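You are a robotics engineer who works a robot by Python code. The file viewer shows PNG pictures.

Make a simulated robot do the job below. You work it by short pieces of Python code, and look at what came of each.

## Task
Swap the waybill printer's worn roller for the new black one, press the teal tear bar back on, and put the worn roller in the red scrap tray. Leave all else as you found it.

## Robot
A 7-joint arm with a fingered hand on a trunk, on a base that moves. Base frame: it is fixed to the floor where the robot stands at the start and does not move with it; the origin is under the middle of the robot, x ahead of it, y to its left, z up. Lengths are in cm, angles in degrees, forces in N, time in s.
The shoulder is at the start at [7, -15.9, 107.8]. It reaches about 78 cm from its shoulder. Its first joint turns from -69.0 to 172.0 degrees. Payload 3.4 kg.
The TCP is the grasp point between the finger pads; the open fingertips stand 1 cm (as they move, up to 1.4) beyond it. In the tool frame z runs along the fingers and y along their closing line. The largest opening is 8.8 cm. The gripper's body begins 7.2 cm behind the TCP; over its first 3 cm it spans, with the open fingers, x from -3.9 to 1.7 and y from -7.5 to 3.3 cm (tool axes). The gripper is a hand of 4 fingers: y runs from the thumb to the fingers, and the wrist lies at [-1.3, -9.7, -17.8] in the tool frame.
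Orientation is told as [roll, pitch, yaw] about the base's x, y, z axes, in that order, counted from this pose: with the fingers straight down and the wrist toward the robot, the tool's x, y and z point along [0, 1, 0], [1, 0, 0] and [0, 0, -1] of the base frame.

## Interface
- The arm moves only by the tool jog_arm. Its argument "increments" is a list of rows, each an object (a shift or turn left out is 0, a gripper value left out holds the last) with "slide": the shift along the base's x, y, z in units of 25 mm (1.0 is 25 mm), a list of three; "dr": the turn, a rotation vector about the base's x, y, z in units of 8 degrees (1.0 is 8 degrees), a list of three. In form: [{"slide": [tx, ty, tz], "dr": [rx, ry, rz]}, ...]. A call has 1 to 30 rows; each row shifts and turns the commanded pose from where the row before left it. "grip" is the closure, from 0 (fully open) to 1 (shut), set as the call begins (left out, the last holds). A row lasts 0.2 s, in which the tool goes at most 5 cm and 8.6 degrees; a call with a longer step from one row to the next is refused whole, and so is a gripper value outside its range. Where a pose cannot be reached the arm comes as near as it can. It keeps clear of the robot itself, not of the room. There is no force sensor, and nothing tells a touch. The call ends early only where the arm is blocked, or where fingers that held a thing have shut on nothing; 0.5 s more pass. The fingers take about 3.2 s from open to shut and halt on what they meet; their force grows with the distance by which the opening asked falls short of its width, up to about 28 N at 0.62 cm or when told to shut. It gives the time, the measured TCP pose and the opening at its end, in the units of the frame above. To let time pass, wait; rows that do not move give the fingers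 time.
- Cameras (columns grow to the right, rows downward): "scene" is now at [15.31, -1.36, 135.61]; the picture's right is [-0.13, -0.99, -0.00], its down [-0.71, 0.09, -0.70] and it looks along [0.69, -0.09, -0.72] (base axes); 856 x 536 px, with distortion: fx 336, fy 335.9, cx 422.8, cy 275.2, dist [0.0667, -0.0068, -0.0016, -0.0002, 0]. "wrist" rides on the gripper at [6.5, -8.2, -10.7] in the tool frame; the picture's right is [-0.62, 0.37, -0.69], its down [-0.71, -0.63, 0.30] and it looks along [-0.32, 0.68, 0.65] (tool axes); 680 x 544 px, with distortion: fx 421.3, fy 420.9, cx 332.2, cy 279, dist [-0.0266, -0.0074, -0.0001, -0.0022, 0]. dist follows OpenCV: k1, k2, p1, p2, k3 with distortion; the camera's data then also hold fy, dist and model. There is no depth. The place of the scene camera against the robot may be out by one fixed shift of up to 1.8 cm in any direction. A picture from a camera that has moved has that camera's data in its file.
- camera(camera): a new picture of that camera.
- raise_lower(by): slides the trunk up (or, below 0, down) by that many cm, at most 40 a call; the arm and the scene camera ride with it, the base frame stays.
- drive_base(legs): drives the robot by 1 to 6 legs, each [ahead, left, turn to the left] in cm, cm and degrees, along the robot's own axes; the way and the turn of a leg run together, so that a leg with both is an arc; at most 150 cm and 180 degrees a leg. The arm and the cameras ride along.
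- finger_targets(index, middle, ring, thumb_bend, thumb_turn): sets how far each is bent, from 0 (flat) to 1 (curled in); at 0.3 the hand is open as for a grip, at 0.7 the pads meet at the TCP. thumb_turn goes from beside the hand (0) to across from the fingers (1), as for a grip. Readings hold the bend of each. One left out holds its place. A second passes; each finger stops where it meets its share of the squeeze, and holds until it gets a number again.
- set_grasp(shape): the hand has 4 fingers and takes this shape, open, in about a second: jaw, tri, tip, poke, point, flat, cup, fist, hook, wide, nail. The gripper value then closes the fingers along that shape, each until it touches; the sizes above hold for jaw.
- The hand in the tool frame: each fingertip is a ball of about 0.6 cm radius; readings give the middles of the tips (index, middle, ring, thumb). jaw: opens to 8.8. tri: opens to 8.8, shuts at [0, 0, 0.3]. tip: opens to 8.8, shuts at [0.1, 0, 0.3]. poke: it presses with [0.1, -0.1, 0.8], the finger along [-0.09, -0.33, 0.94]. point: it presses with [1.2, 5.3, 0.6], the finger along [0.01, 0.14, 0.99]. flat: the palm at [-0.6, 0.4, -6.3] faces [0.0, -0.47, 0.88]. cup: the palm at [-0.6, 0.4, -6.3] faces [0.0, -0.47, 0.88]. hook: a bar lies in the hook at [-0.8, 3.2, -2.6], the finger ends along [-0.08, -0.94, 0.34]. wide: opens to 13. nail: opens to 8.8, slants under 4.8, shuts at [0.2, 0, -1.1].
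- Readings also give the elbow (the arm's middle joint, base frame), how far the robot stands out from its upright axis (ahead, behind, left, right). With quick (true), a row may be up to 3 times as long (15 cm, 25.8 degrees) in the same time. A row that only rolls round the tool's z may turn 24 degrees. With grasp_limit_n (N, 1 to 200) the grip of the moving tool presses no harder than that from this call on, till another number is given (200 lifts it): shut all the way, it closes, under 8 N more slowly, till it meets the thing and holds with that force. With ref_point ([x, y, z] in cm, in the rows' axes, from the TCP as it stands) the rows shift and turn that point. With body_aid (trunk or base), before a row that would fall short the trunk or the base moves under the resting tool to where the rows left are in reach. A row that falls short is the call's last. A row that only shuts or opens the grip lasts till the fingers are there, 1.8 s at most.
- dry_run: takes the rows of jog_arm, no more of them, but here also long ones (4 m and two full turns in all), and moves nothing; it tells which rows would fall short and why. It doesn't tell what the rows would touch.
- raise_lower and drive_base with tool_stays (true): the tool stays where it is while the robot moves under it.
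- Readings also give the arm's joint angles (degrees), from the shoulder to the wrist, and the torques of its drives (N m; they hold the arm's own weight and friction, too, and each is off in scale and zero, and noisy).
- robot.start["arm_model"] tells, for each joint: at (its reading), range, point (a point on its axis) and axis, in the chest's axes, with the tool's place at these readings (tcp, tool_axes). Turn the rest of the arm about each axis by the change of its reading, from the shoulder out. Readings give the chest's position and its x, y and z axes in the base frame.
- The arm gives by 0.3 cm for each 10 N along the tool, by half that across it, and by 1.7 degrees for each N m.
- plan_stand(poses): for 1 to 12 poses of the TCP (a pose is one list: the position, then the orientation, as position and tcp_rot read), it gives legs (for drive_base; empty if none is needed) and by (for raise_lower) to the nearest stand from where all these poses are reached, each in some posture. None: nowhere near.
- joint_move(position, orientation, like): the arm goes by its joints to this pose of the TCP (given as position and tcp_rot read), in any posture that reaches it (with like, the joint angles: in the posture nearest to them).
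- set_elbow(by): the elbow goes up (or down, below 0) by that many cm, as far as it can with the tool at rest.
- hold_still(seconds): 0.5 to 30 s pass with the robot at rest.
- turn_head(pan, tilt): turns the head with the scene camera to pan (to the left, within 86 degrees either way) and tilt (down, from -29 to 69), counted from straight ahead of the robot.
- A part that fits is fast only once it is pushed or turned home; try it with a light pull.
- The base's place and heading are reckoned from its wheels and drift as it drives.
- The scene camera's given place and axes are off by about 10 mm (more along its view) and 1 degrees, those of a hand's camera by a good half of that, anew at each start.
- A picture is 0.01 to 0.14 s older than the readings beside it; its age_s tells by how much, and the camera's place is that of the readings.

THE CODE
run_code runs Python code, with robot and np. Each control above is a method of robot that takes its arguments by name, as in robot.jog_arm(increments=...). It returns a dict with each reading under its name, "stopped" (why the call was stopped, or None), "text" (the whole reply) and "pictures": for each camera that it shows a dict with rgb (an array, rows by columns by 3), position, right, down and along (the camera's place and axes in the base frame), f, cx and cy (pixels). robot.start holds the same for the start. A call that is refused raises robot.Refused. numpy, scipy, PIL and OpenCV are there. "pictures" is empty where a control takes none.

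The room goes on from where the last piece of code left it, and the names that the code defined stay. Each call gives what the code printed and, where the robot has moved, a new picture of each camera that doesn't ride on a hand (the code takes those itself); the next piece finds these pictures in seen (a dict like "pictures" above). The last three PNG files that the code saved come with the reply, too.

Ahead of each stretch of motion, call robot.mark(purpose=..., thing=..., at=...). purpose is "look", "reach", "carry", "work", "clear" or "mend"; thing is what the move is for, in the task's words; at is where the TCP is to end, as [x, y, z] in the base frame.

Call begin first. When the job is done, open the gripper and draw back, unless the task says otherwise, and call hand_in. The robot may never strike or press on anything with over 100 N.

Request:
begin()

```text
The code runs in /workdir/runs/start0.
clock: 0.0
position: [23.4, 14.42, 107.46]
tcp_rot: [-0.1, 0.1, 0.1]
width: 8.75
shape: jaw
bend: [0.3, 0.3, 0.3, 0.3, 0.97]
fingertips: [[0.47, 4.82, 0.15], [-0.96, 5.05, 0.25], [-2.37, 5.0, 0.03], [-0.07, -4.93, 0.05]]
joint angles: [147.6, 2.7, 97.1, 117.7, 111.9, 87.3, -64.1]
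joint torques: [3.65, 6.6, 1.64, -4.61, -0.46, 0.22, 0.02]
elbow: [21.64, -14.21, 131.59]
trunk travel left (down, up): [-70.0, 14.0]
robot x, y, heading: [-0.18, -0.33, 0.3]
stands out: [29.7, 22.5, 22.8, 22.2]
chest position: [-0.02, 0.06, 107.81]
chest axes: [[1.0, 0.0, 0.0], [0.0, 1.0, 0.0003], [0.0, -0.0003, 1.0]]
head pan, tilt: [-7.3, 45.7]
at 0 s; pictures: scene
```

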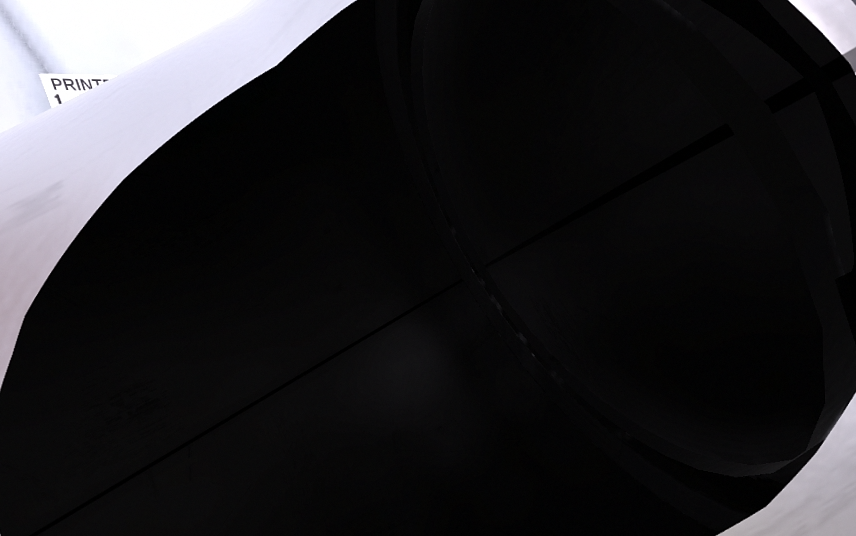

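```python
from PIL import Image
import cv2, json
s=robot.start
print({k:v for k,v in s.items() if k not in('pictures','text')})
r=robot.camera(camera='wrist')
print(r['text'])
p=r['pictures']['wrist']
print({k:v for k,v in p.items() if k!='rgb'})
Image.fromarray(p['rgb']).save('w0.png')
```

```text
{'stopped': None, 'clock': 0.0, 'position': [23.4, 14.42, 107.46], 'tcp_rot': [-0.1, 0.1, 0.1], 'width': 8.75, 'shape': 'jaw', 'bend': [0.3, 0.3, 0.3, 0.3, 0.97], 'fingertips': [[0.47, 4.82, 0.15], [-0.96, 5.05, 0.25], [-2.37, 5.0, 0.03], [-0.07, -4.93, 0.05]], 'joint angles': [147.6, 2.7, 97.1, 117.7, 111.9, 87.3, -64.1], 'joint torques': [3.65, 6.6, 1.64, -4.61, -0.46, 0.22, 0.02], 'elbow': [21.64, -14.21, 131.59], 'trunk travel left (down, up)': [-70.0, 14.0], 'robot x, y, heading': [-0.18, -0.33, 0.3], 'stands out': [29.7, 22.5, 22.8, 22.2], 'chest position': [-0.02, 0.06, 107.81], 'chest axes': [[1.0, 0.0, 0.0], [0.0, 1.0, 0.0003], [0.0, -0.0003, 1.0]], 'head pan, tilt': [-7.3, 45.7], 'arm_model': {'at': [147.58, 2.66, 97.11, 117.75, 111.85, 87.33, -64.13], 'range': [[-66.0, 170.0], [-23.0, 147.0], [-147.0, 147.0], [2.0, 144.0], [-164.0, 164.0], [-115.0, 115.0], [-172.0, 172.0]], 'point': [[7.0, -9.18, 0.03], [7.0, -15.84, 0.03], [11.49, -16.23, 7.11], [21.74, -14.3, 23.92], [20.0, -4.69, 23.39], [13.64, 13.17, 17.43], [16.96, 13.17, 13.04]], 'axis': [[0.0, -1.0, 0.0003], [0.8442, -0.0002, -0.536], [0.5355, -0.0462, 0.8433], [-0.8408, -0.1234, 0.5271], [-0.3199, 0.8988, -0.2998], [-0.7183, -0.4364, -0.5419], [0.6022, -0.0001, -0.7983]], 'slides': [False, False, False, False, False, False, False], 'tcp': [23.34, 14.43, -0.35], 'tool_axes': [[0.0, 1.0, -0.0001], [1.0, 0.0, 0.0005], [0.0005, -0.0001, -1.0]]}}
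taken
{'position': array([ 15.21,  20.89, 118.2 ]), 'right': array([ 0.3674, -0.6196,  0.6936]), 'down': array([-0.6292, -0.7148, -0.3053]), 'along': array([ 0.6849, -0.3242, -0.6524]), 'f': 421.3, 'cx': 332.2, 'cy': 279.0, 'fy': 420.9, 'dist': array([-0.0266, -0.0074, -0.0001, -0.0022,  0.    ]), 'model': 'radial', 'age_s': 0.093}
at 0 s; pictures: w0.png
```

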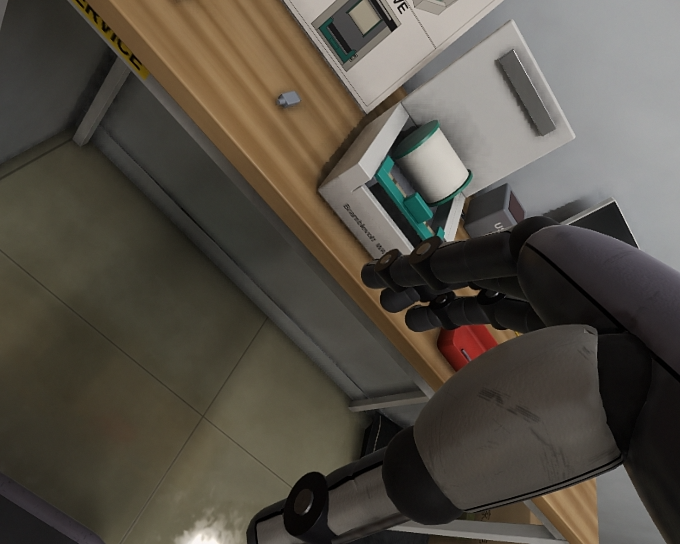

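```python
from scipy.spatial.transform import Rotation as Rot
R0=np.array([[0,1,0],[1,0,0],[0,0,-1.]]).T
def Rof(rpy): return Rot.from_euler('xyz',rpy,degrees=True).as_matrix()@R0
def rpyof(R): return Rot.from_matrix(R@R0.T).as_euler('xyz',degrees=True)
last=dict(robot.start)
def upd(r,show=True):
    global last
    if 'position' in r: last=r
    if show:
        print({k:r.get(k) for k in ('stopped','clock','position','tcp_rot','width','bend','joint angles','elbow')})
    return r
def rows_to(p0,Ra,p1,Rb,step=3.0,ang=7.0,n=None):
    d=np.array(p1,float)-np.array(p0,float); rv=Rot.from_matrix(Rb@Ra.T).as_rotvec(degrees=True)
    if n is None: n=int(max(1,np.ceil(np.linalg.norm(d)/step),np.ceil(np.linalg.norm(rv)/ang)))
    return [{'slide':list(d/n/2.5),'dr':list(rv/n/8)} for _ in range(n)]
rows=rows_to(last['position'],Rof(last['tcp_rot']),[28,-30,108],Rof([0,0,0]),step=4)
print(robot.dry_run(increments=rows)['text'])
im=Image.fromarray(p['rgb']).rotate(50,expand=True,resample=Image.BICUBIC); im=im.resize((im.width*3//2,im.height*3//2),Image.LANCZOS); im.save('w0r.png')
```

```text
would fall short: row 5, 6, 7, 8, 9, 10, 11, 12 (row 5: joint 4 at its end (1 is at the shoulder); short by 1.9 cm and 0.0 degrees; another posture of the arm reaches the last pose; with body_aid the robot looks for a place from which the rows are in reach)
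fingertips at the last pose, as now bent (base frame): [[32.8, -29.5, 107.8], [32.9, -30.9, 107.7], [32.9, -32.3, 108.0], [22.9, -30.0, 107.9]]
at 0 s; pictures: scene, w0r.png
```

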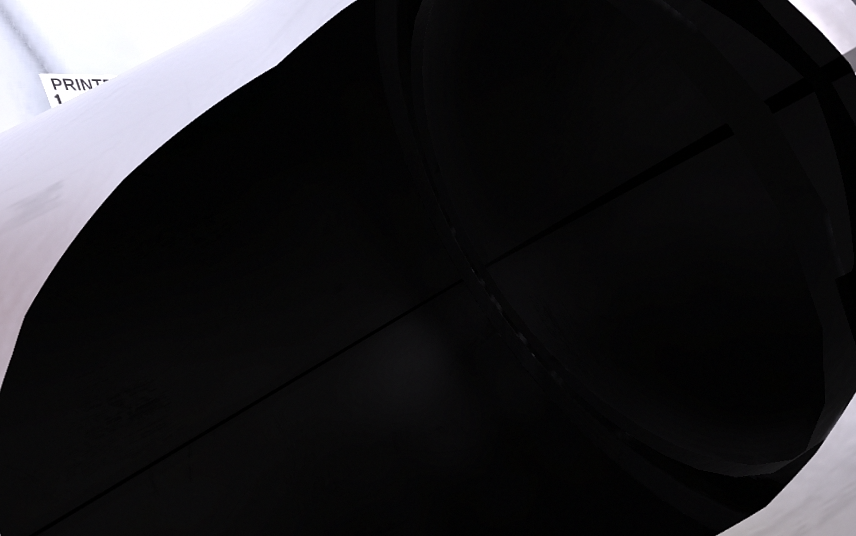

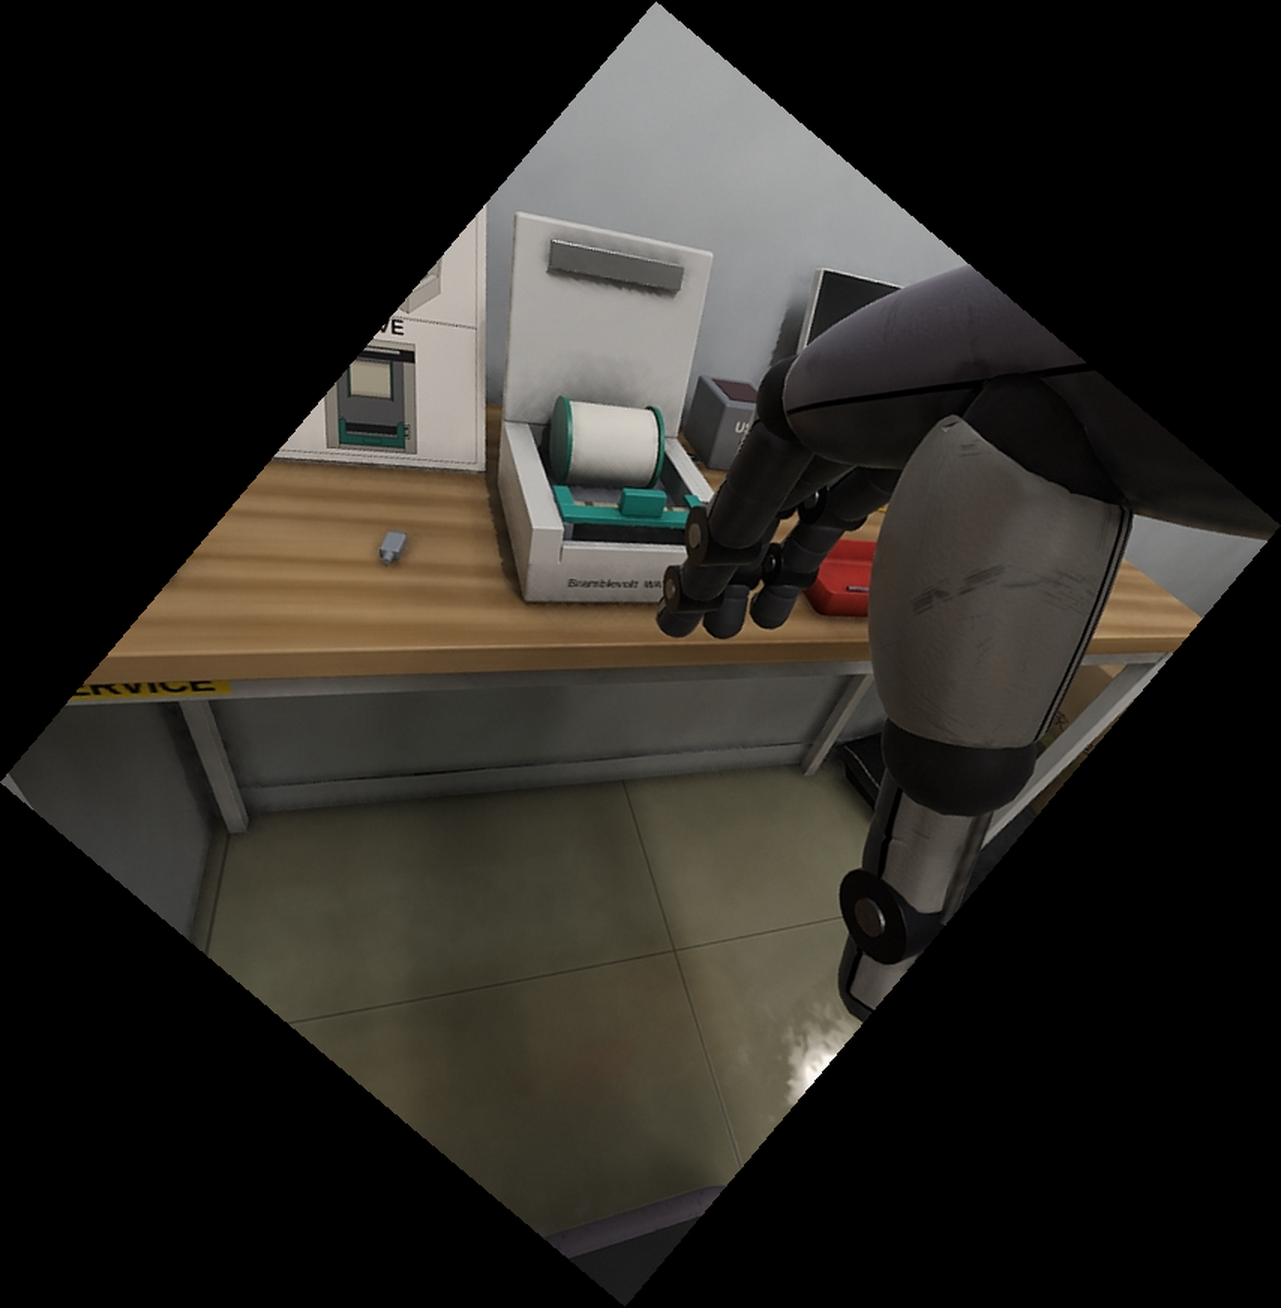

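```python
from scipy.interpolate import CubicSpline
from scipy.spatial.transform import Slerp
def path_rows(wps,step=3.5,ang=7.0,smooth=False,start=None):
    # wps: list of (pos,R)
    if start is None: start=(np.array(last['position']),Rof(last['tcp_rot']))
    P=[np.array(start[0],float)]+[np.array(w[0],float) for w in wps]; Rs=[start[1]]+[w[1] for w in wps]
    if not smooth:
        rows=[]
        for i in range(len(P)-1): rows+=rows_to(P[i],Rs[i],P[i+1],Rs[i+1],step,ang)
        return rows
    t=[0]
    for i in range(len(P)-1):
        t.append(t[-1]+max(np.linalg.norm(P[i+1]-P[i])/step,np.linalg.norm(Rot.from_matrix(Rs[i+1]@Rs[i].T).as_rotvec(degrees=True))/ang,0.3))
    from scipy.interpolate import PchipInterpolator
    cs=PchipInterpolator(t,np.array(P)); sl=Slerp(t,Rot.from_matrix(np.array(Rs)))
    n=int(np.ceil(t[-1])); tt=np.linspace(0,t[-1],n+1); tt[-1]=t[-1]
    PP=cs(tt); RR=sl(tt).as_matrix(); rows=[]
    for i in range(n): rows+=rows_to(PP[i],RR[i],PP[i+1],RR[i+1],n=1)
    return rows
for wps in ([([38,-8,107],Rof([0,0,0])),([36,-40,104],Rof([0,0,0]))],[([40,-8,107],Rof([0,-10,0])),([38,-40,104],Rof([0,-20,20]))]):
    rows=path_rows(wps,smooth=True); print(len(rows),robot.dry_run(increments=rows)['text'])
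```

```text
17 every row is in reach
fingertips at the last pose, as now bent (base frame): [[40.9, -39.5, 103.7], [41.0, -40.9, 103.6], [41.0, -42.3, 103.9], [31.0, -40.0, 103.8]]
18 would fall short: row 16, 17, 18 (row 16: joint 7 at its end (1 is at the shoulder); short by 1.6 cm and 1.0 degrees; another posture of the arm reaches the last pose; with body_aid the robot looks for a place from which the rows are in reach)
fingertips at the last pose, as now bent (base frame): [[42.2, -38.0, 105.5], [42.8, -39.2, 105.4], [43.2, -40.6, 105.7], [33.6, -41.6, 102.1]]
at 0 s; pictures: scene
```

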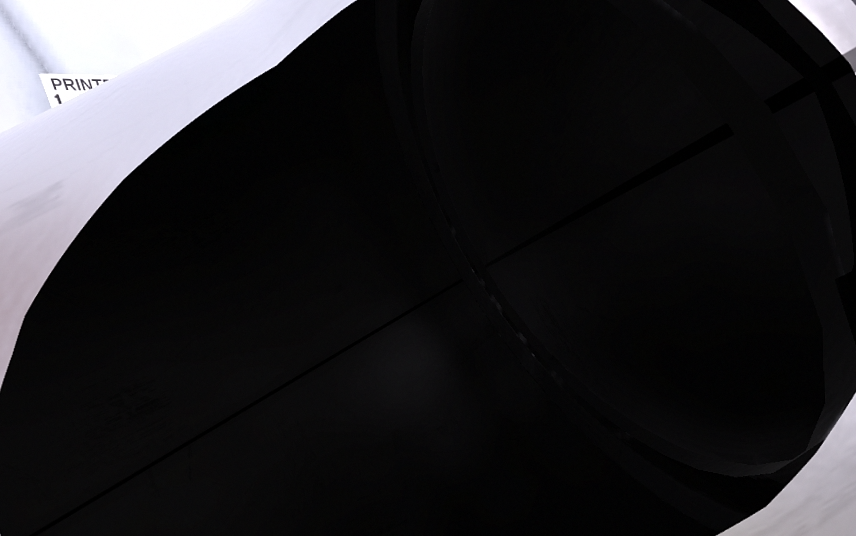

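```python
W={'w0':dict(p,tcp=np.array(last['position']),R=Rof(last['tcp_rot']))}
def snap(name,cam='wrist',save=True):
    r=robot.camera(camera=cam); q=dict(r['pictures'][cam]); q['tcp']=np.array(last['position']); q['R']=Rof(last['tcp_rot']); q['tips']=np.array(last['fingertips']); W[name]=q
    if save: Image.fromarray(q['rgb']).save(name+'.png')
    return q
def jog(rows,show=True,**kw):
    r=robot.jog_arm(increments=rows,**kw); return upd(r,show)
robot.mark(purpose='look',thing='waybill printer',at=[38,-32,105])
jog(path_rows([([38,-6,107],Rof([0,0,0]))]))
snap('w1')
jog(path_rows([([38,-32,105],Rof([0,0,0]))]))
snap('w2')
```

```text
{'stopped': None, 'clock': 2.3, 'position': [37.9, -6.08, 106.9], 'tcp_rot': [0.0, 0.1, 0.1], 'width': 8.77, 'bend': [0.3, 0.3, 0.3, 0.3, 0.97], 'joint angles': [136.4, 50.5, 81.9, 132.1, 93.9, 85.3, -98.9], 'elbow': [20.85, -35.63, 121.84]}
{'stopped': None, 'clock': 5.3, 'position': [38.1, -31.92, 105.17], 'tcp_rot': [0.0, 0.1, 0.1], 'width': 8.77, 'bend': [0.3, 0.3, 0.3, 0.3, 0.97], 'joint angles': [139.3, 97.9, 77.0, 125.3, 88.1, 90.3, -152.4], 'elbow': [6.69, -43.95, 106.46]}
at 5 s; pictures: scene, w1.png, w2.png
```

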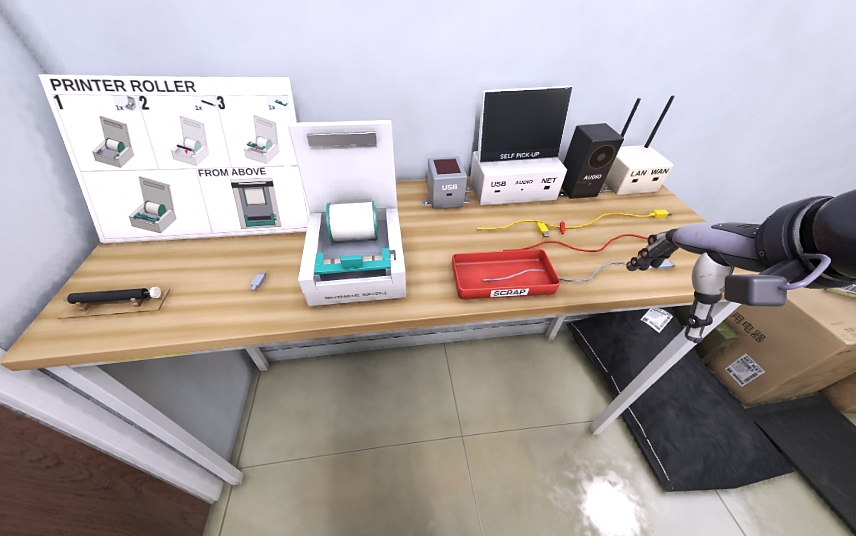

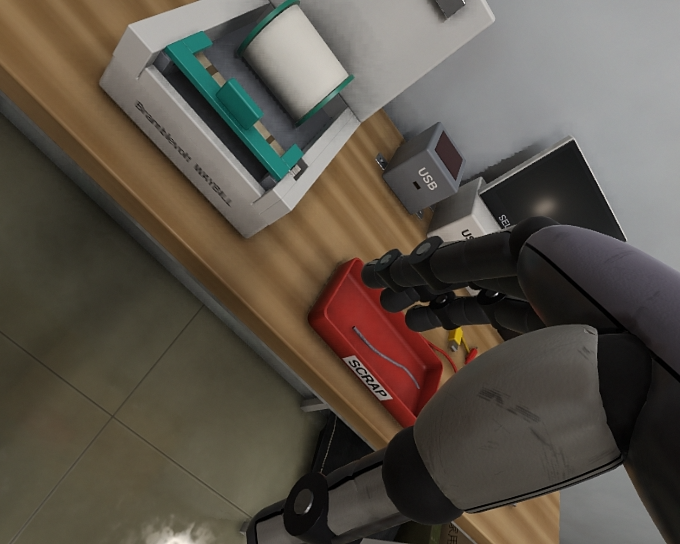

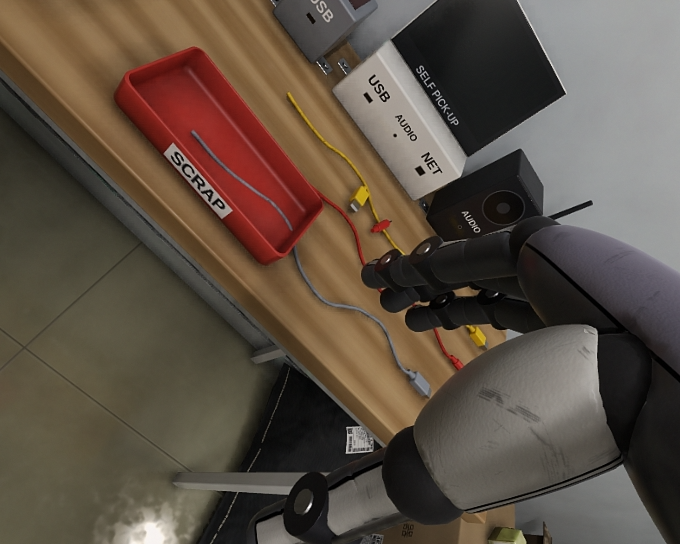

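```python
def snapavg(name,cam='wrist',n=4):
    ims=[]
    for i in range(n):
        q=snap(name,cam,save=False); ims.append(q['rgb'].astype(float))
    q['rgb']=np.clip(np.mean(ims,0)+.5,0,255).astype(np.uint8); return q
q=snapavg('s1','scene')
print({k:v for k,v in q.items() if k!='rgb'})
def crop(name,box,k,out,gamma=1.0):
    a=W[name]['rgb']
    if gamma!=1: a=(255*(a/255.)**gamma).astype(np.uint8)
    im=Image.fromarray(a).crop(box); im=im.resize((im.width*k,im.height*k),Image.BICUBIC); im.save(out); return im
crop('s1',(30,65,320,250),5,'c1.png')
crop('s1',(280,190,420,315),8,'c2.png')
crop('s1',(45,270,185,330),9,'c3.png')
```

```text
{'position': array([ 15.3 ,  -1.54, 135.61]), 'right': array([-0.1265, -0.992 , -0.0017]), 'down': array([-0.7096,  0.0917, -0.6986]), 'along': array([ 0.6932, -0.0872, -0.7155]), 'f': 336.0, 'cx': 422.8, 'cy': 275.2, 'fy': 335.9, 'dist': array([ 0.0667, -0.0068, -0.0016, -0.0002,  0.    ]), 'model': 'radial', 'age_s': 0.088, 'tcp': array([ 38.1 , -31.92, 105.17]), 'R': array([[-1.74532837e-03,  9.99996954e-01, -1.74532571e-03],
       [ 9.99998477e-01,  1.74532571e-03, -3.04617110e-06],
       [-2.11758237e-22, -1.74532837e-03, -9.99998477e-01]]), 'tips': array([[ 0.47,  4.82,  0.15],
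       [-0.96,  5.05,  0.25],
       [-2.37,  5.  ,  0.03],
       [-0.07, -4.93,  0.05]])}
at 5 s; pictures: c1.png, c2.png, c3.png
```

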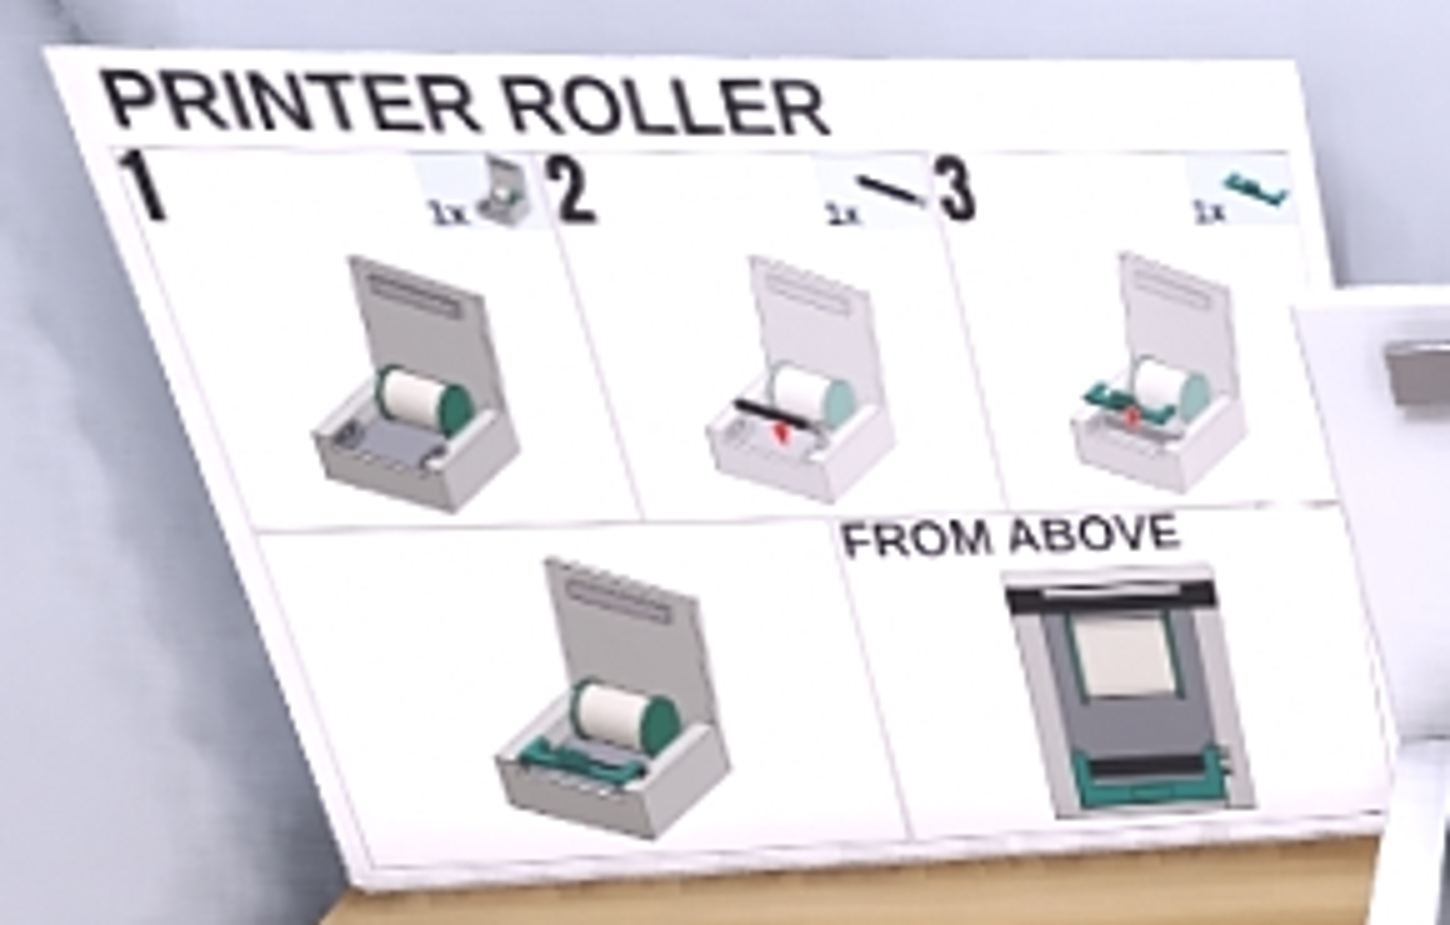

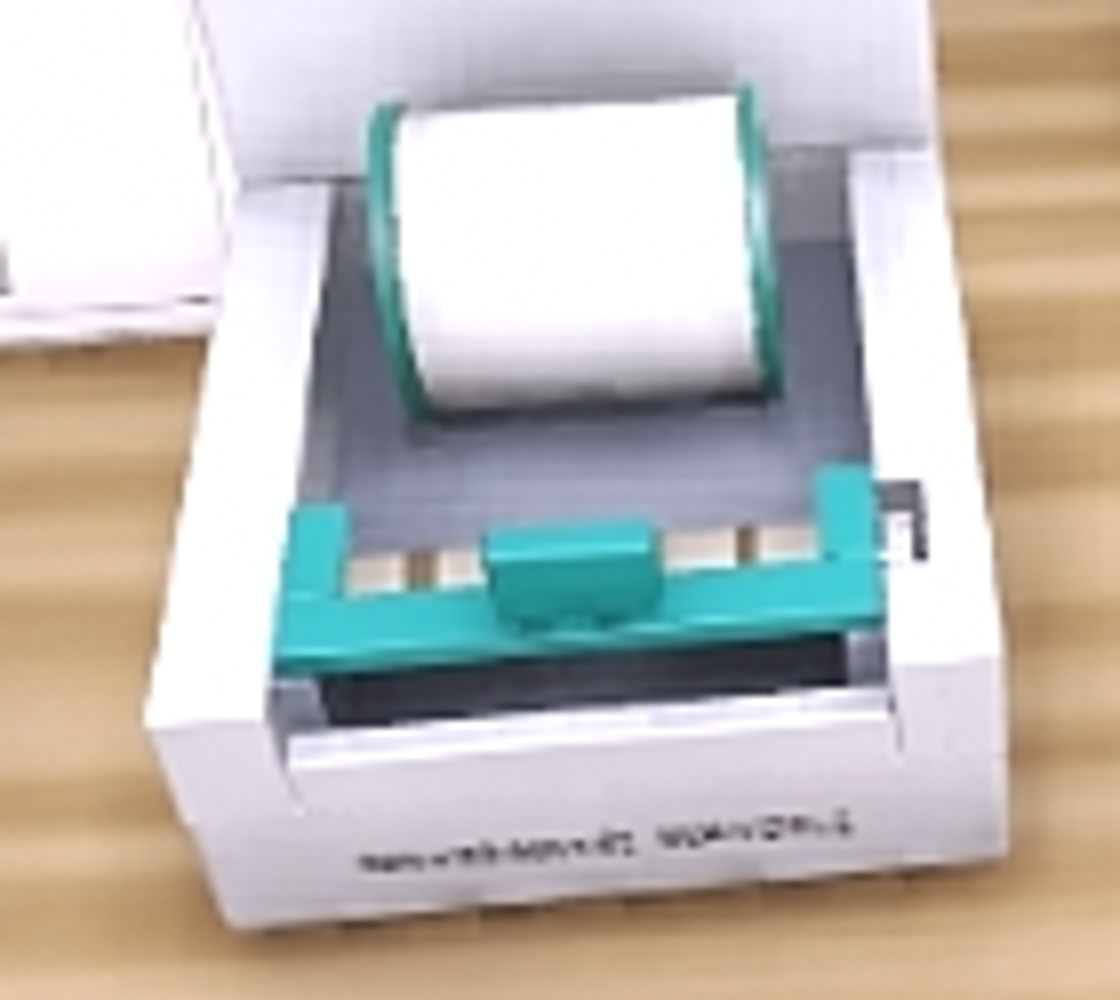

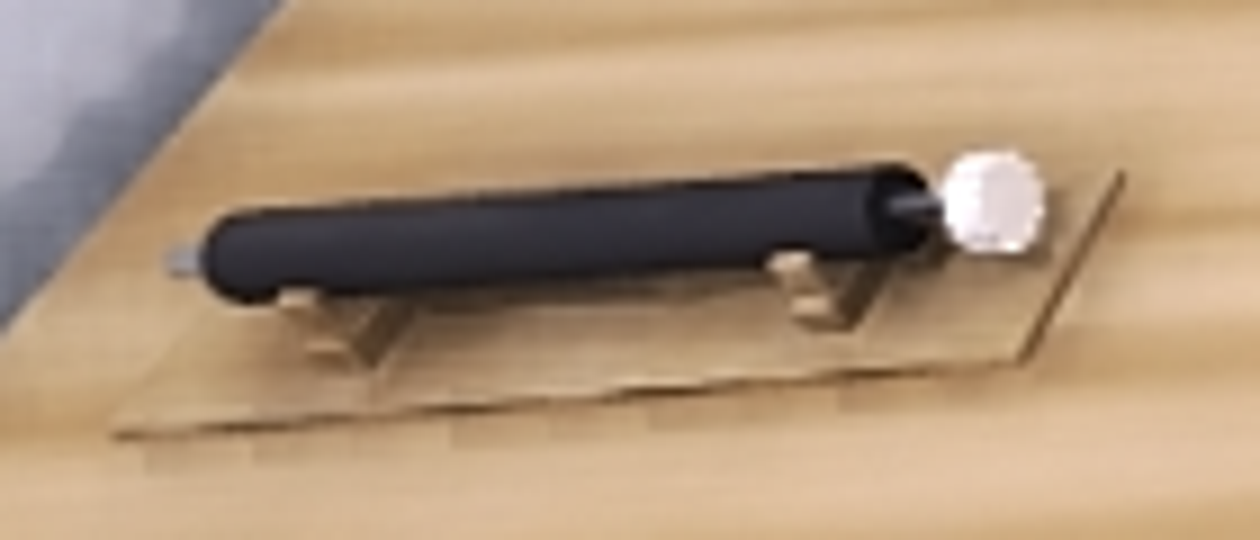

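```python
from PIL import ImageDraw
def Kof(q): return np.array([[q['f'],0,q['cx']],[0,q['fy'],q['cy']],[0,0,1.]])
def Cof(q):
    M=np.array([q['right'],q['down'],q['along']],float).T; u,_,vt=np.linalg.svd(M); return u@vt
def ray(n,u,v):
    q=W[n]; x=cv2.undistortPointsIter(np.array([[[u,v]]],float),Kof(q),np.array(q['dist'],float),None,None,(3,50,1e-9))[0,0]
    d=Cof(q)@np.array([x[0],x[1],1]); return np.array(q['position'],float),d/np.linalg.norm(d)
def proj(n,P):
    q=W[n]; X=(np.atleast_2d(np.array(P,float))-q['position'])@Cof(q)
    x=X[:,0]/X[:,2]; y=X[:,1]/X[:,2]; k1,k2,p1,p2,k3=q['dist']; r2=x*x+y*y; c=1+k1*r2+k2*r2*r2
    xd=x*c+2*p1*x*y+p2*(r2+2*x*x); yd=y*c+p1*(r2+2*y*y)+2*p2*x*y
    return np.stack([q['f']*xd+q['cx'],q['fy']*yd+q['cy']],1)
def tri(*obs):
    A=np.zeros((3,3)); b=np.zeros(3); L=[]
    for o in obs:
        c,d=ray(*o); M=np.eye(3)-np.outer(d,d); A+=M; b+=M@c; L.append((c,M))
    X=np.linalg.solve(A,b); return X.round(2),[round(float(np.linalg.norm(M@(X-c))),2) for c,M in L]
def onz(n,u,v,z):
    c,d=ray(n,u,v); return (c+d*(z-c[2])/d[2]).round(2)
def zoom(n,box,k,out,gamma=1.0,tick=10,pts=None,lines=None):
    im=crop(n,box,k,out,gamma); d=ImageDraw.Draw(im)
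    f=lambda u,v:((u+.5-box[0])*k,(v+.5-box[1])*k)
    for u in range(-(-box[0]//tick)*tick,box[2],tick):
        x=f(u,0)[0]; d.line([x,0,x,8],fill='yellow'); d.text((x+2,8),str(u),fill='red')
        for v in range(-(-box[1]//tick)*tick,box[3],tick):
            y=f(0,v)[1]; d.ellipse([x-1,y-1,x+1,y+1],fill='yellow')
    for v in range(-(-box[1]//tick)*tick,box[3],tick):
        y=f(0,v)[1]; d.line([0,y,8,y],fill='yellow'); d.text((10,y-5),str(v),fill='red')
    if pts is not None:
        for u,v in proj(n,pts):
            x,y=f(u,v); d.ellipse([x-3,y-3,x+3,y+3],outline='magenta')
    if lines is not None:
        for L in lines:
            d.line([f(u,v) for u,v in proj(n,L)],fill='magenta')
    im.save(out); return im
zoom('w1',(90,10,370,250),5,'c1.png',0.7)
zoom('w0',(305,90,485,270),7,'c2.png',0.7)
zoom('s1',(290,195,415,312),10,'c3.png',1.6)
```

```text
at 5 s; pictures: c1.png, c2.png, c3.png
```

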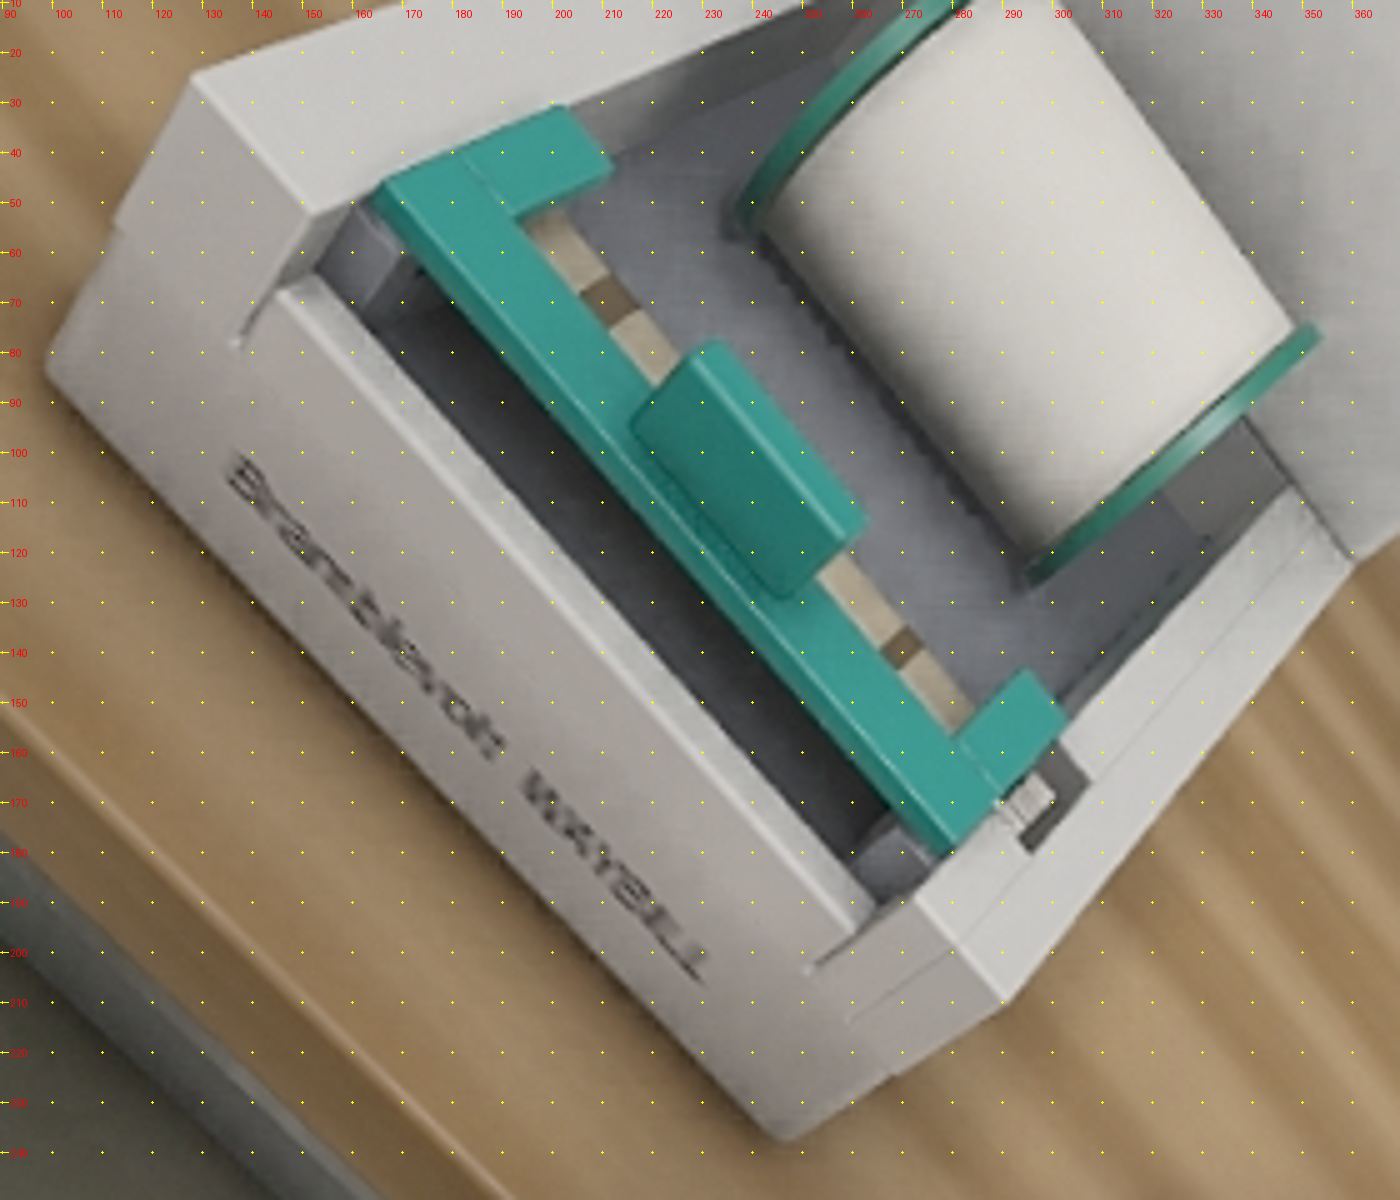

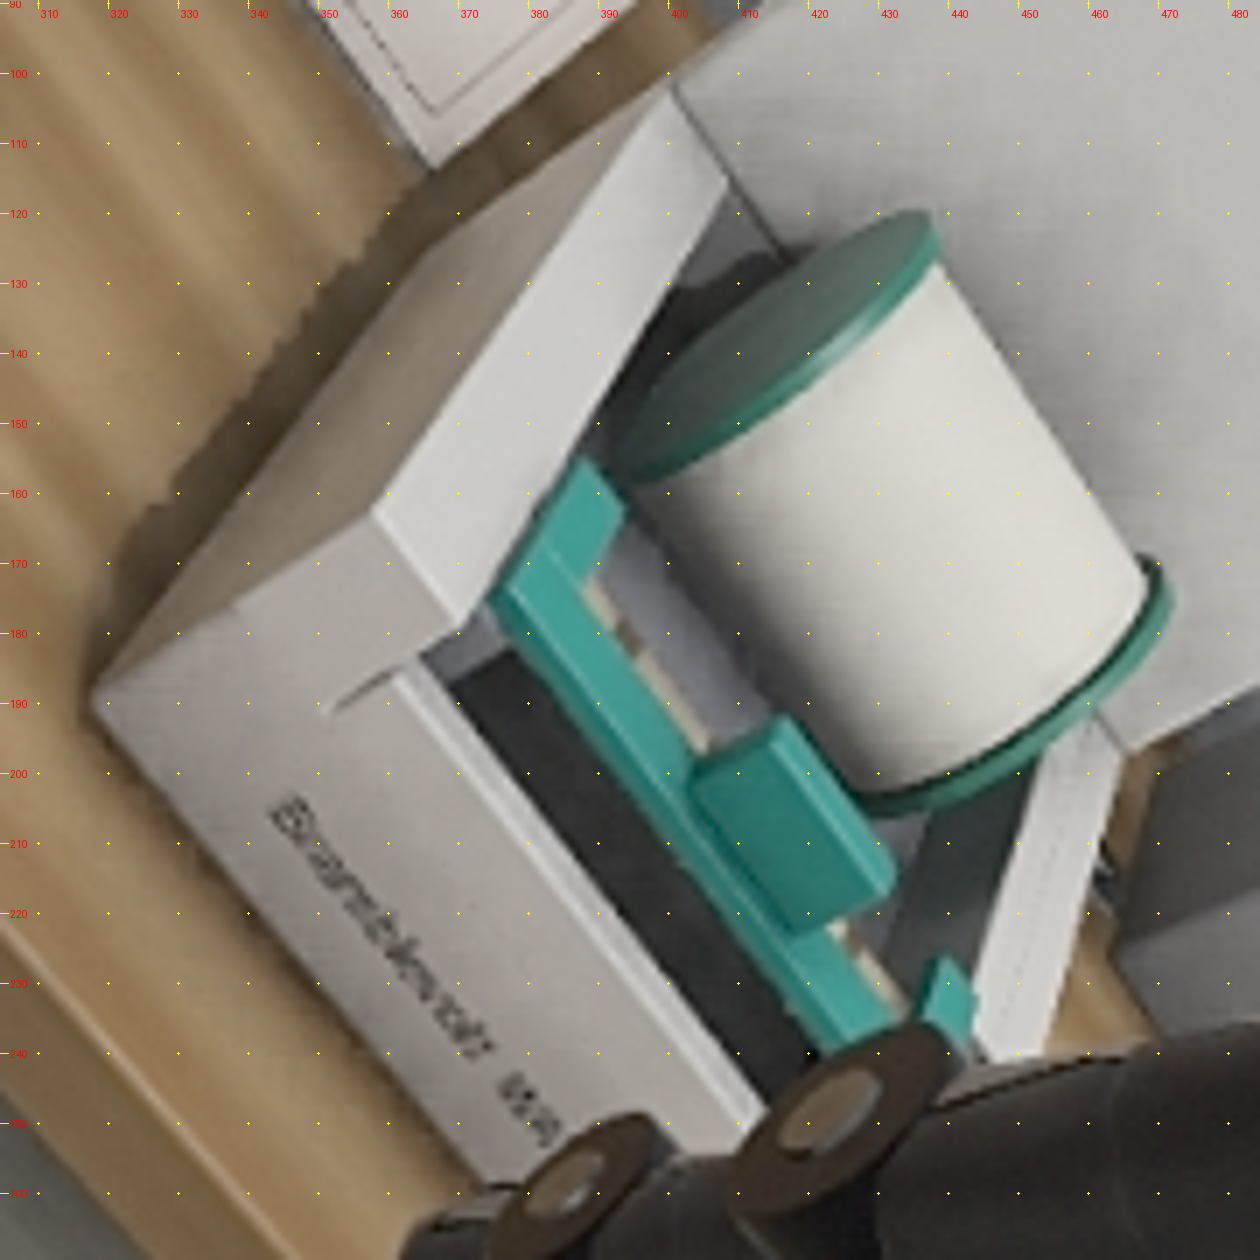

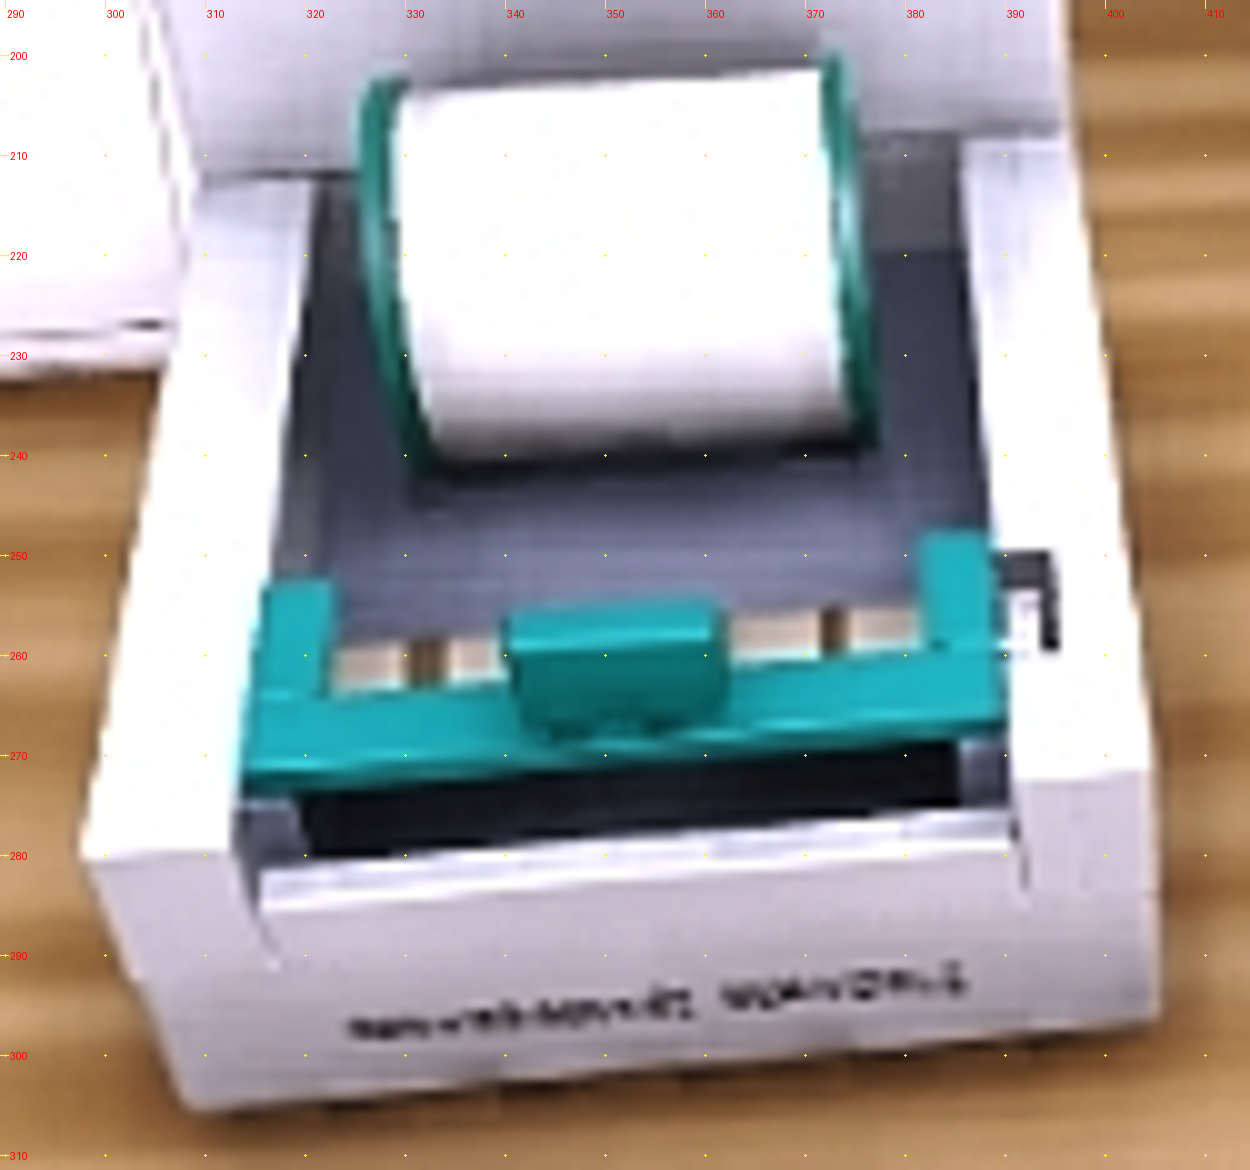

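```python
F={
'TLF':[('w0',357.5,162.3),('w1',128,24.5),('s1',297.5,280.3)],
'TLFi':[('w0',370,179),('w1',152,52.7),('s1',312.5,279.5)],
'BLF':[('w0',317.5,190),('w1',98.5,83.5),('s1',308.5,305.5)],
'BRF':[('w1',246.5,238),('s1',405.5,296)],
'TRF':[('w1',290.5,210.5),('s1',404.7,271.3)],
'TRFi':[('w1',272.5,189),('s1',390.5,272.7)],
'TRB':[('w0',465,197),('w1',360.5,122.5),('s1',396,208)],
'TLB':[('w0',400.5,102),('s1',309,212.5)],
'barLB':[('w0',388,154.5),('w1',202,30),('s1',315.7,252.8)],
'barLBi':[('w0',394,162),('w1',212.5,43),('s1',323,252.3)],
'barRBi':[('w0',439.5,225.7),('w1',294.7,143),('s1',381.5,247.8)],
'barRB':[('w0',444.3,231.7),('w1',303,153),('s1',388.3,247.3)],
'barLF':[('w0',376.5,173.5),('w1',166.5,45),('s1',313.5,271.7)],
'barRF':[('w1',280,178),('s1',389.7,265)],
'tabL':[('w0',416,192.5),('w1',230.5,78.5),('s1',340,257.5)],
'tabR':[('w0',432,215.3),('w1',261.5,115),('s1',361.5,255.8)],
'frontL':[('w0',360.5,186),('w1',145,67.5),('s1',315.5,285.5)],
'frontR':[('w0',410.5,251),('w1',260.5,196),('s1',390.5,279)],
}
for k,v in F.items():
    w=[o for o in v if o[0][0]=='w']
    print(k,tri(*v),tri(*w) if len(w)>1 else '')
print('tray',tri(('w1',354,327),('w2',194,132),('s1',484,280)))
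print('usb', tri(('w0',289,99),('s1',258,280)))
```

```text
TLF (array([56.36, 13.59, 93.98]), [0.38, 0.61, 0.97]) (array([56.55, 13.22, 93.48]), [0.07, 0.07])
TLFi (array([56.3 , 11.22, 93.98]), [0.33, 0.59, 0.9]) (array([56.56, 10.85, 93.47]), [0.08, 0.08])
BLF (array([56.3 , 13.42, 87.31]), [0.34, 0.65, 0.97]) (array([56.56, 13.07, 86.67]), [0.1, 0.1])
BRF (array([49.35, -3.15, 95.79]), [0.28, 0.28]) 
TRF (array([52.23, -3.57, 98.13]), [0.47, 0.47]) 
TRFi (array([50.92, -1.44, 99.37]), [0.53, 0.53]) 
TRB (array([75.68, -3.88, 93.96]), [0.16, 0.42, 0.57]) (array([76.13, -4.25, 93.55]), [0.09, 0.09])
TLB (array([75.16, 13.96, 94.49]), [0.63, 0.63]) 
barLB (array([62.44, 11.2 , 94.39]), [0.36, 0.56, 0.92]) (array([62.49, 10.86, 94.  ]), [0.08, 0.08])
barLBi (array([62.47,  9.97, 94.39]), [0.3, 0.57, 0.87]) (array([62.55,  9.65, 94.01]), [0.12, 0.12])
barRBi (array([62.35, -0.42, 94.52]), [0.28, 0.5, 0.75]) (array([62.75, -0.85, 93.98]), [0.07, 0.07])
barRB (array([62.47, -1.6 , 94.47]), [0.21, 0.48, 0.67]) (array([62.85, -2.  , 93.97]), [0.09, 0.09])
barLF (array([57.62, 11.1 , 94.39]), [0.42, 0.53, 0.93]) (array([57.77, 10.75, 93.93]), [0.01, 0.01])
barRF (array([55.11, -1.48, 96.95]), [0.6, 0.6]) 
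tabL (array([58.52,  6.44, 96.42]), [0.26, 0.58, 0.84]) (array([58.82,  6.07, 95.94]), [0.11, 0.11])
tabR (array([58.56,  2.96, 96.41]), [0.27, 0.49, 0.74]) (array([58.88,  2.58, 95.94]), [0.06, 0.06])
frontL (array([56.31, 11.09, 92.43]), [0.33, 0.6, 0.9]) (array([56.59, 10.72, 91.89]), [0.07, 0.07])
frontR (array([59.66, -1.55, 89.66]), [0.55, 1.03, 0.59]) (array([61.24, -2.33, 88.44]), [0.66, 0.66])
tray (array([ 59.99, -20.04,  86.4 ]), [0.32, 0.17, 0.45])
usb (array([63.43, 23.7 , 87.84]), [0.75, 0.75])
at 5 s; pictures: none, as the robot has not moved
```

```python
print('new roller',onz('s1',70,298.5,89),onz('s1',144,293,89),onz('s1',156,292,89))
print('tray',[onz('s1',*uv,89.5) for uv in [(452,254),(545,249),(560,284),(457,289)]])
print('table',[onz('s1',*uv,86.7) for uv in [(2,360),(100,243),(400,315),(690,293)]])
print('wall foot',[onz('s1',*uv,0) for uv in [(205,530),(235,485),(262,372),(595,433)]])
for bx,by in [(4,22),(2,24),(5,19)]:
    o=np.array([bx,by,0])
    wps=[(np.array(x)-o,Rof([0,0,0])) for x in [[58.8,4.3,101],[58.8,4.3,95],[58.8,4.3,101],[61,-24,99],[61,-24,89],[61,-24,101],[57,4,102],[58,43,100],[58,43,88.5]]]
    print(bx,by,robot.dry_run(increments=path_rows(wps,step=12))['text'])
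print(robot.plan_stand(poses=[[58.8,4.3,95,0,0,0],[61,-24,89,0,0,0],[58,43,88.5,0,0,0]])['text'])
print(last['stands out'],last['robot x, y, heading'])
```

```text
new roller [62.55 53.73 89.  ] [62.33 42.49 89.  ] [62.32 40.6  89.  ]
tray [array([ 65.21, -13.84,  89.5 ]), array([ 64.2, -33. ,  89.5]), array([ 54.44, -32.03,  89.5 ]), array([ 55.64, -12.96,  89.5 ])]
table [array([52.75, 58.86, 86.7 ]), array([80.83, 59.32, 86.7 ]), array([53.16, -2.1 , 86.7 ]), array([ 51.61, -56.32,  86.7 ])]
wall foot [array([44.08, 64.08,  0.  ]), array([55.18, 58.38,  0.  ]), array([97.25, 58.6 ,  0.  ]), array([ 55.23, -72.22,   0.  ])]
4 22 would fall short: row 7, 8, 9, 10 (row 7: joint 7 at its end (1 is at the shoulder); short by 5.6 cm and 1.0 degrees; another posture of the arm reaches the last pose; with body_aid the robot looks for a place from which the rows are in reach)
fingertips at the last pose, as now bent (base frame): [[58.9, 21.5, 88.1], [59.0, 20.1, 88.0], [59.0, 18.7, 88.3], [49.0, 21.0, 88.2]]
2 24 would fall short: row 7, 8, 9, 10 (row 7: joint 7 at its end (1 is at the shoulder); short by 8.7 cm and 0.0 degrees; another posture of the arm reaches the last pose; with body_aid the robot looks for a place from which the rows are in reach)
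fingertips at the last pose, as now bent (base frame): [[60.9, 19.5, 88.1], [61.0, 18.1, 88.0], [61.0, 16.7, 88.3], [51.0, 19.0, 88.2]]
5 19 would fall short: row 7, 8, 9 (row 7: joint 7 at its end (1 is at the shoulder); short by 2.5 cm and 0.0 degrees; another posture of the arm reaches the last pose; with body_aid the robot looks for a place from which the rows are in reach)
fingertips at the last pose, as now bent (base frame): [[57.9, 24.5, 88.1], [58.0, 23.1, 88.0], [58.0, 21.7, 88.3], [48.0, 24.0, 88.2]]
legs: [[15.0, 22.5, 0.0]]
by: 0.0
[44.6, 22.5, 22.1, 50.5] [-0.18, -0.33, 0.3]
at 5 s; pictures: scene
```

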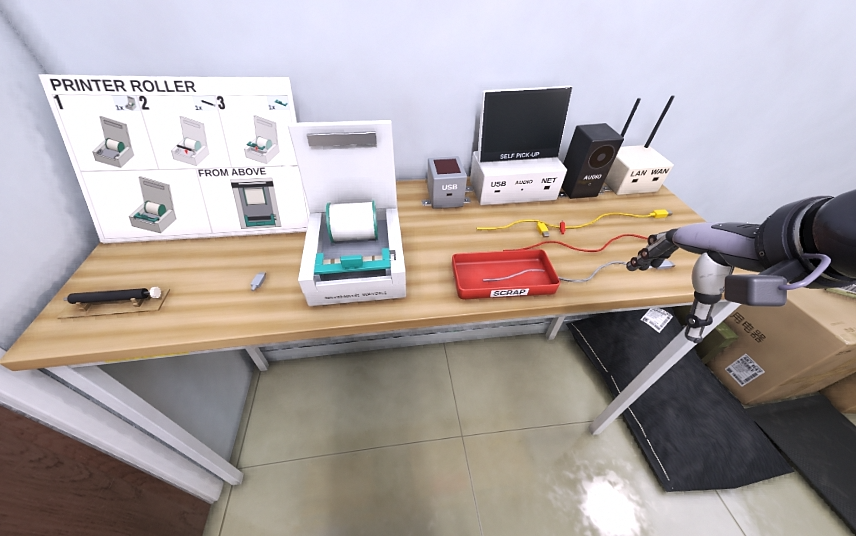

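```python
for bx,by in [(8,24),(8,22),(6,25)]:
    o=np.array([bx,by,0])
    wps=[(np.array(x[:3])-o,Rof([0,0,x[3]])) for x in [[58.8,4.3,101,0],[58.8,4.3,92,0],[58.8,4.3,101,0],[60,-22,99,-15],[60,-22,88,-15],[60,-22,101,-15],[57,4,102,0],[62.5,48,98,0],[62.5,48,88.5,0]]]
    print(bx,by,robot.dry_run(increments=path_rows(wps,step=12,ang=20))['text'])
```

```text
8 24 every row is in reach
fingertips at the last pose, as now bent (base frame): [[59.4, 24.5, 88.1], [59.5, 23.1, 88.0], [59.5, 21.7, 88.3], [49.5, 24.0, 88.2]]
8 22 would fall short: row 17, 18 (row 17: the arm would meet the robot's body; short by 1.9 cm and 0.0 degrees; no clear posture reaches the last pose from here; it does with the base 10.0 cm ahead and 0.0 to the left; it does with the tool turned by [15.0, 0.0, 0.0] degrees about the base axes; with body_aid the robot looks for a place from which the rows are in reach)
fingertips at the last pose, as now bent (base frame): [[59.4, 26.5, 88.1], [59.5, 25.1, 88.0], [59.5, 23.7, 88.3], [49.5, 26.0, 88.2]]
6 25 every row is in reach
fingertips at the last pose, as now bent (base frame): [[61.4, 23.5, 88.1], [61.5, 22.1, 88.0], [61.5, 20.7, 88.3], [51.5, 23.0, 88.2]]
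at 5 s; pictures: scene
```

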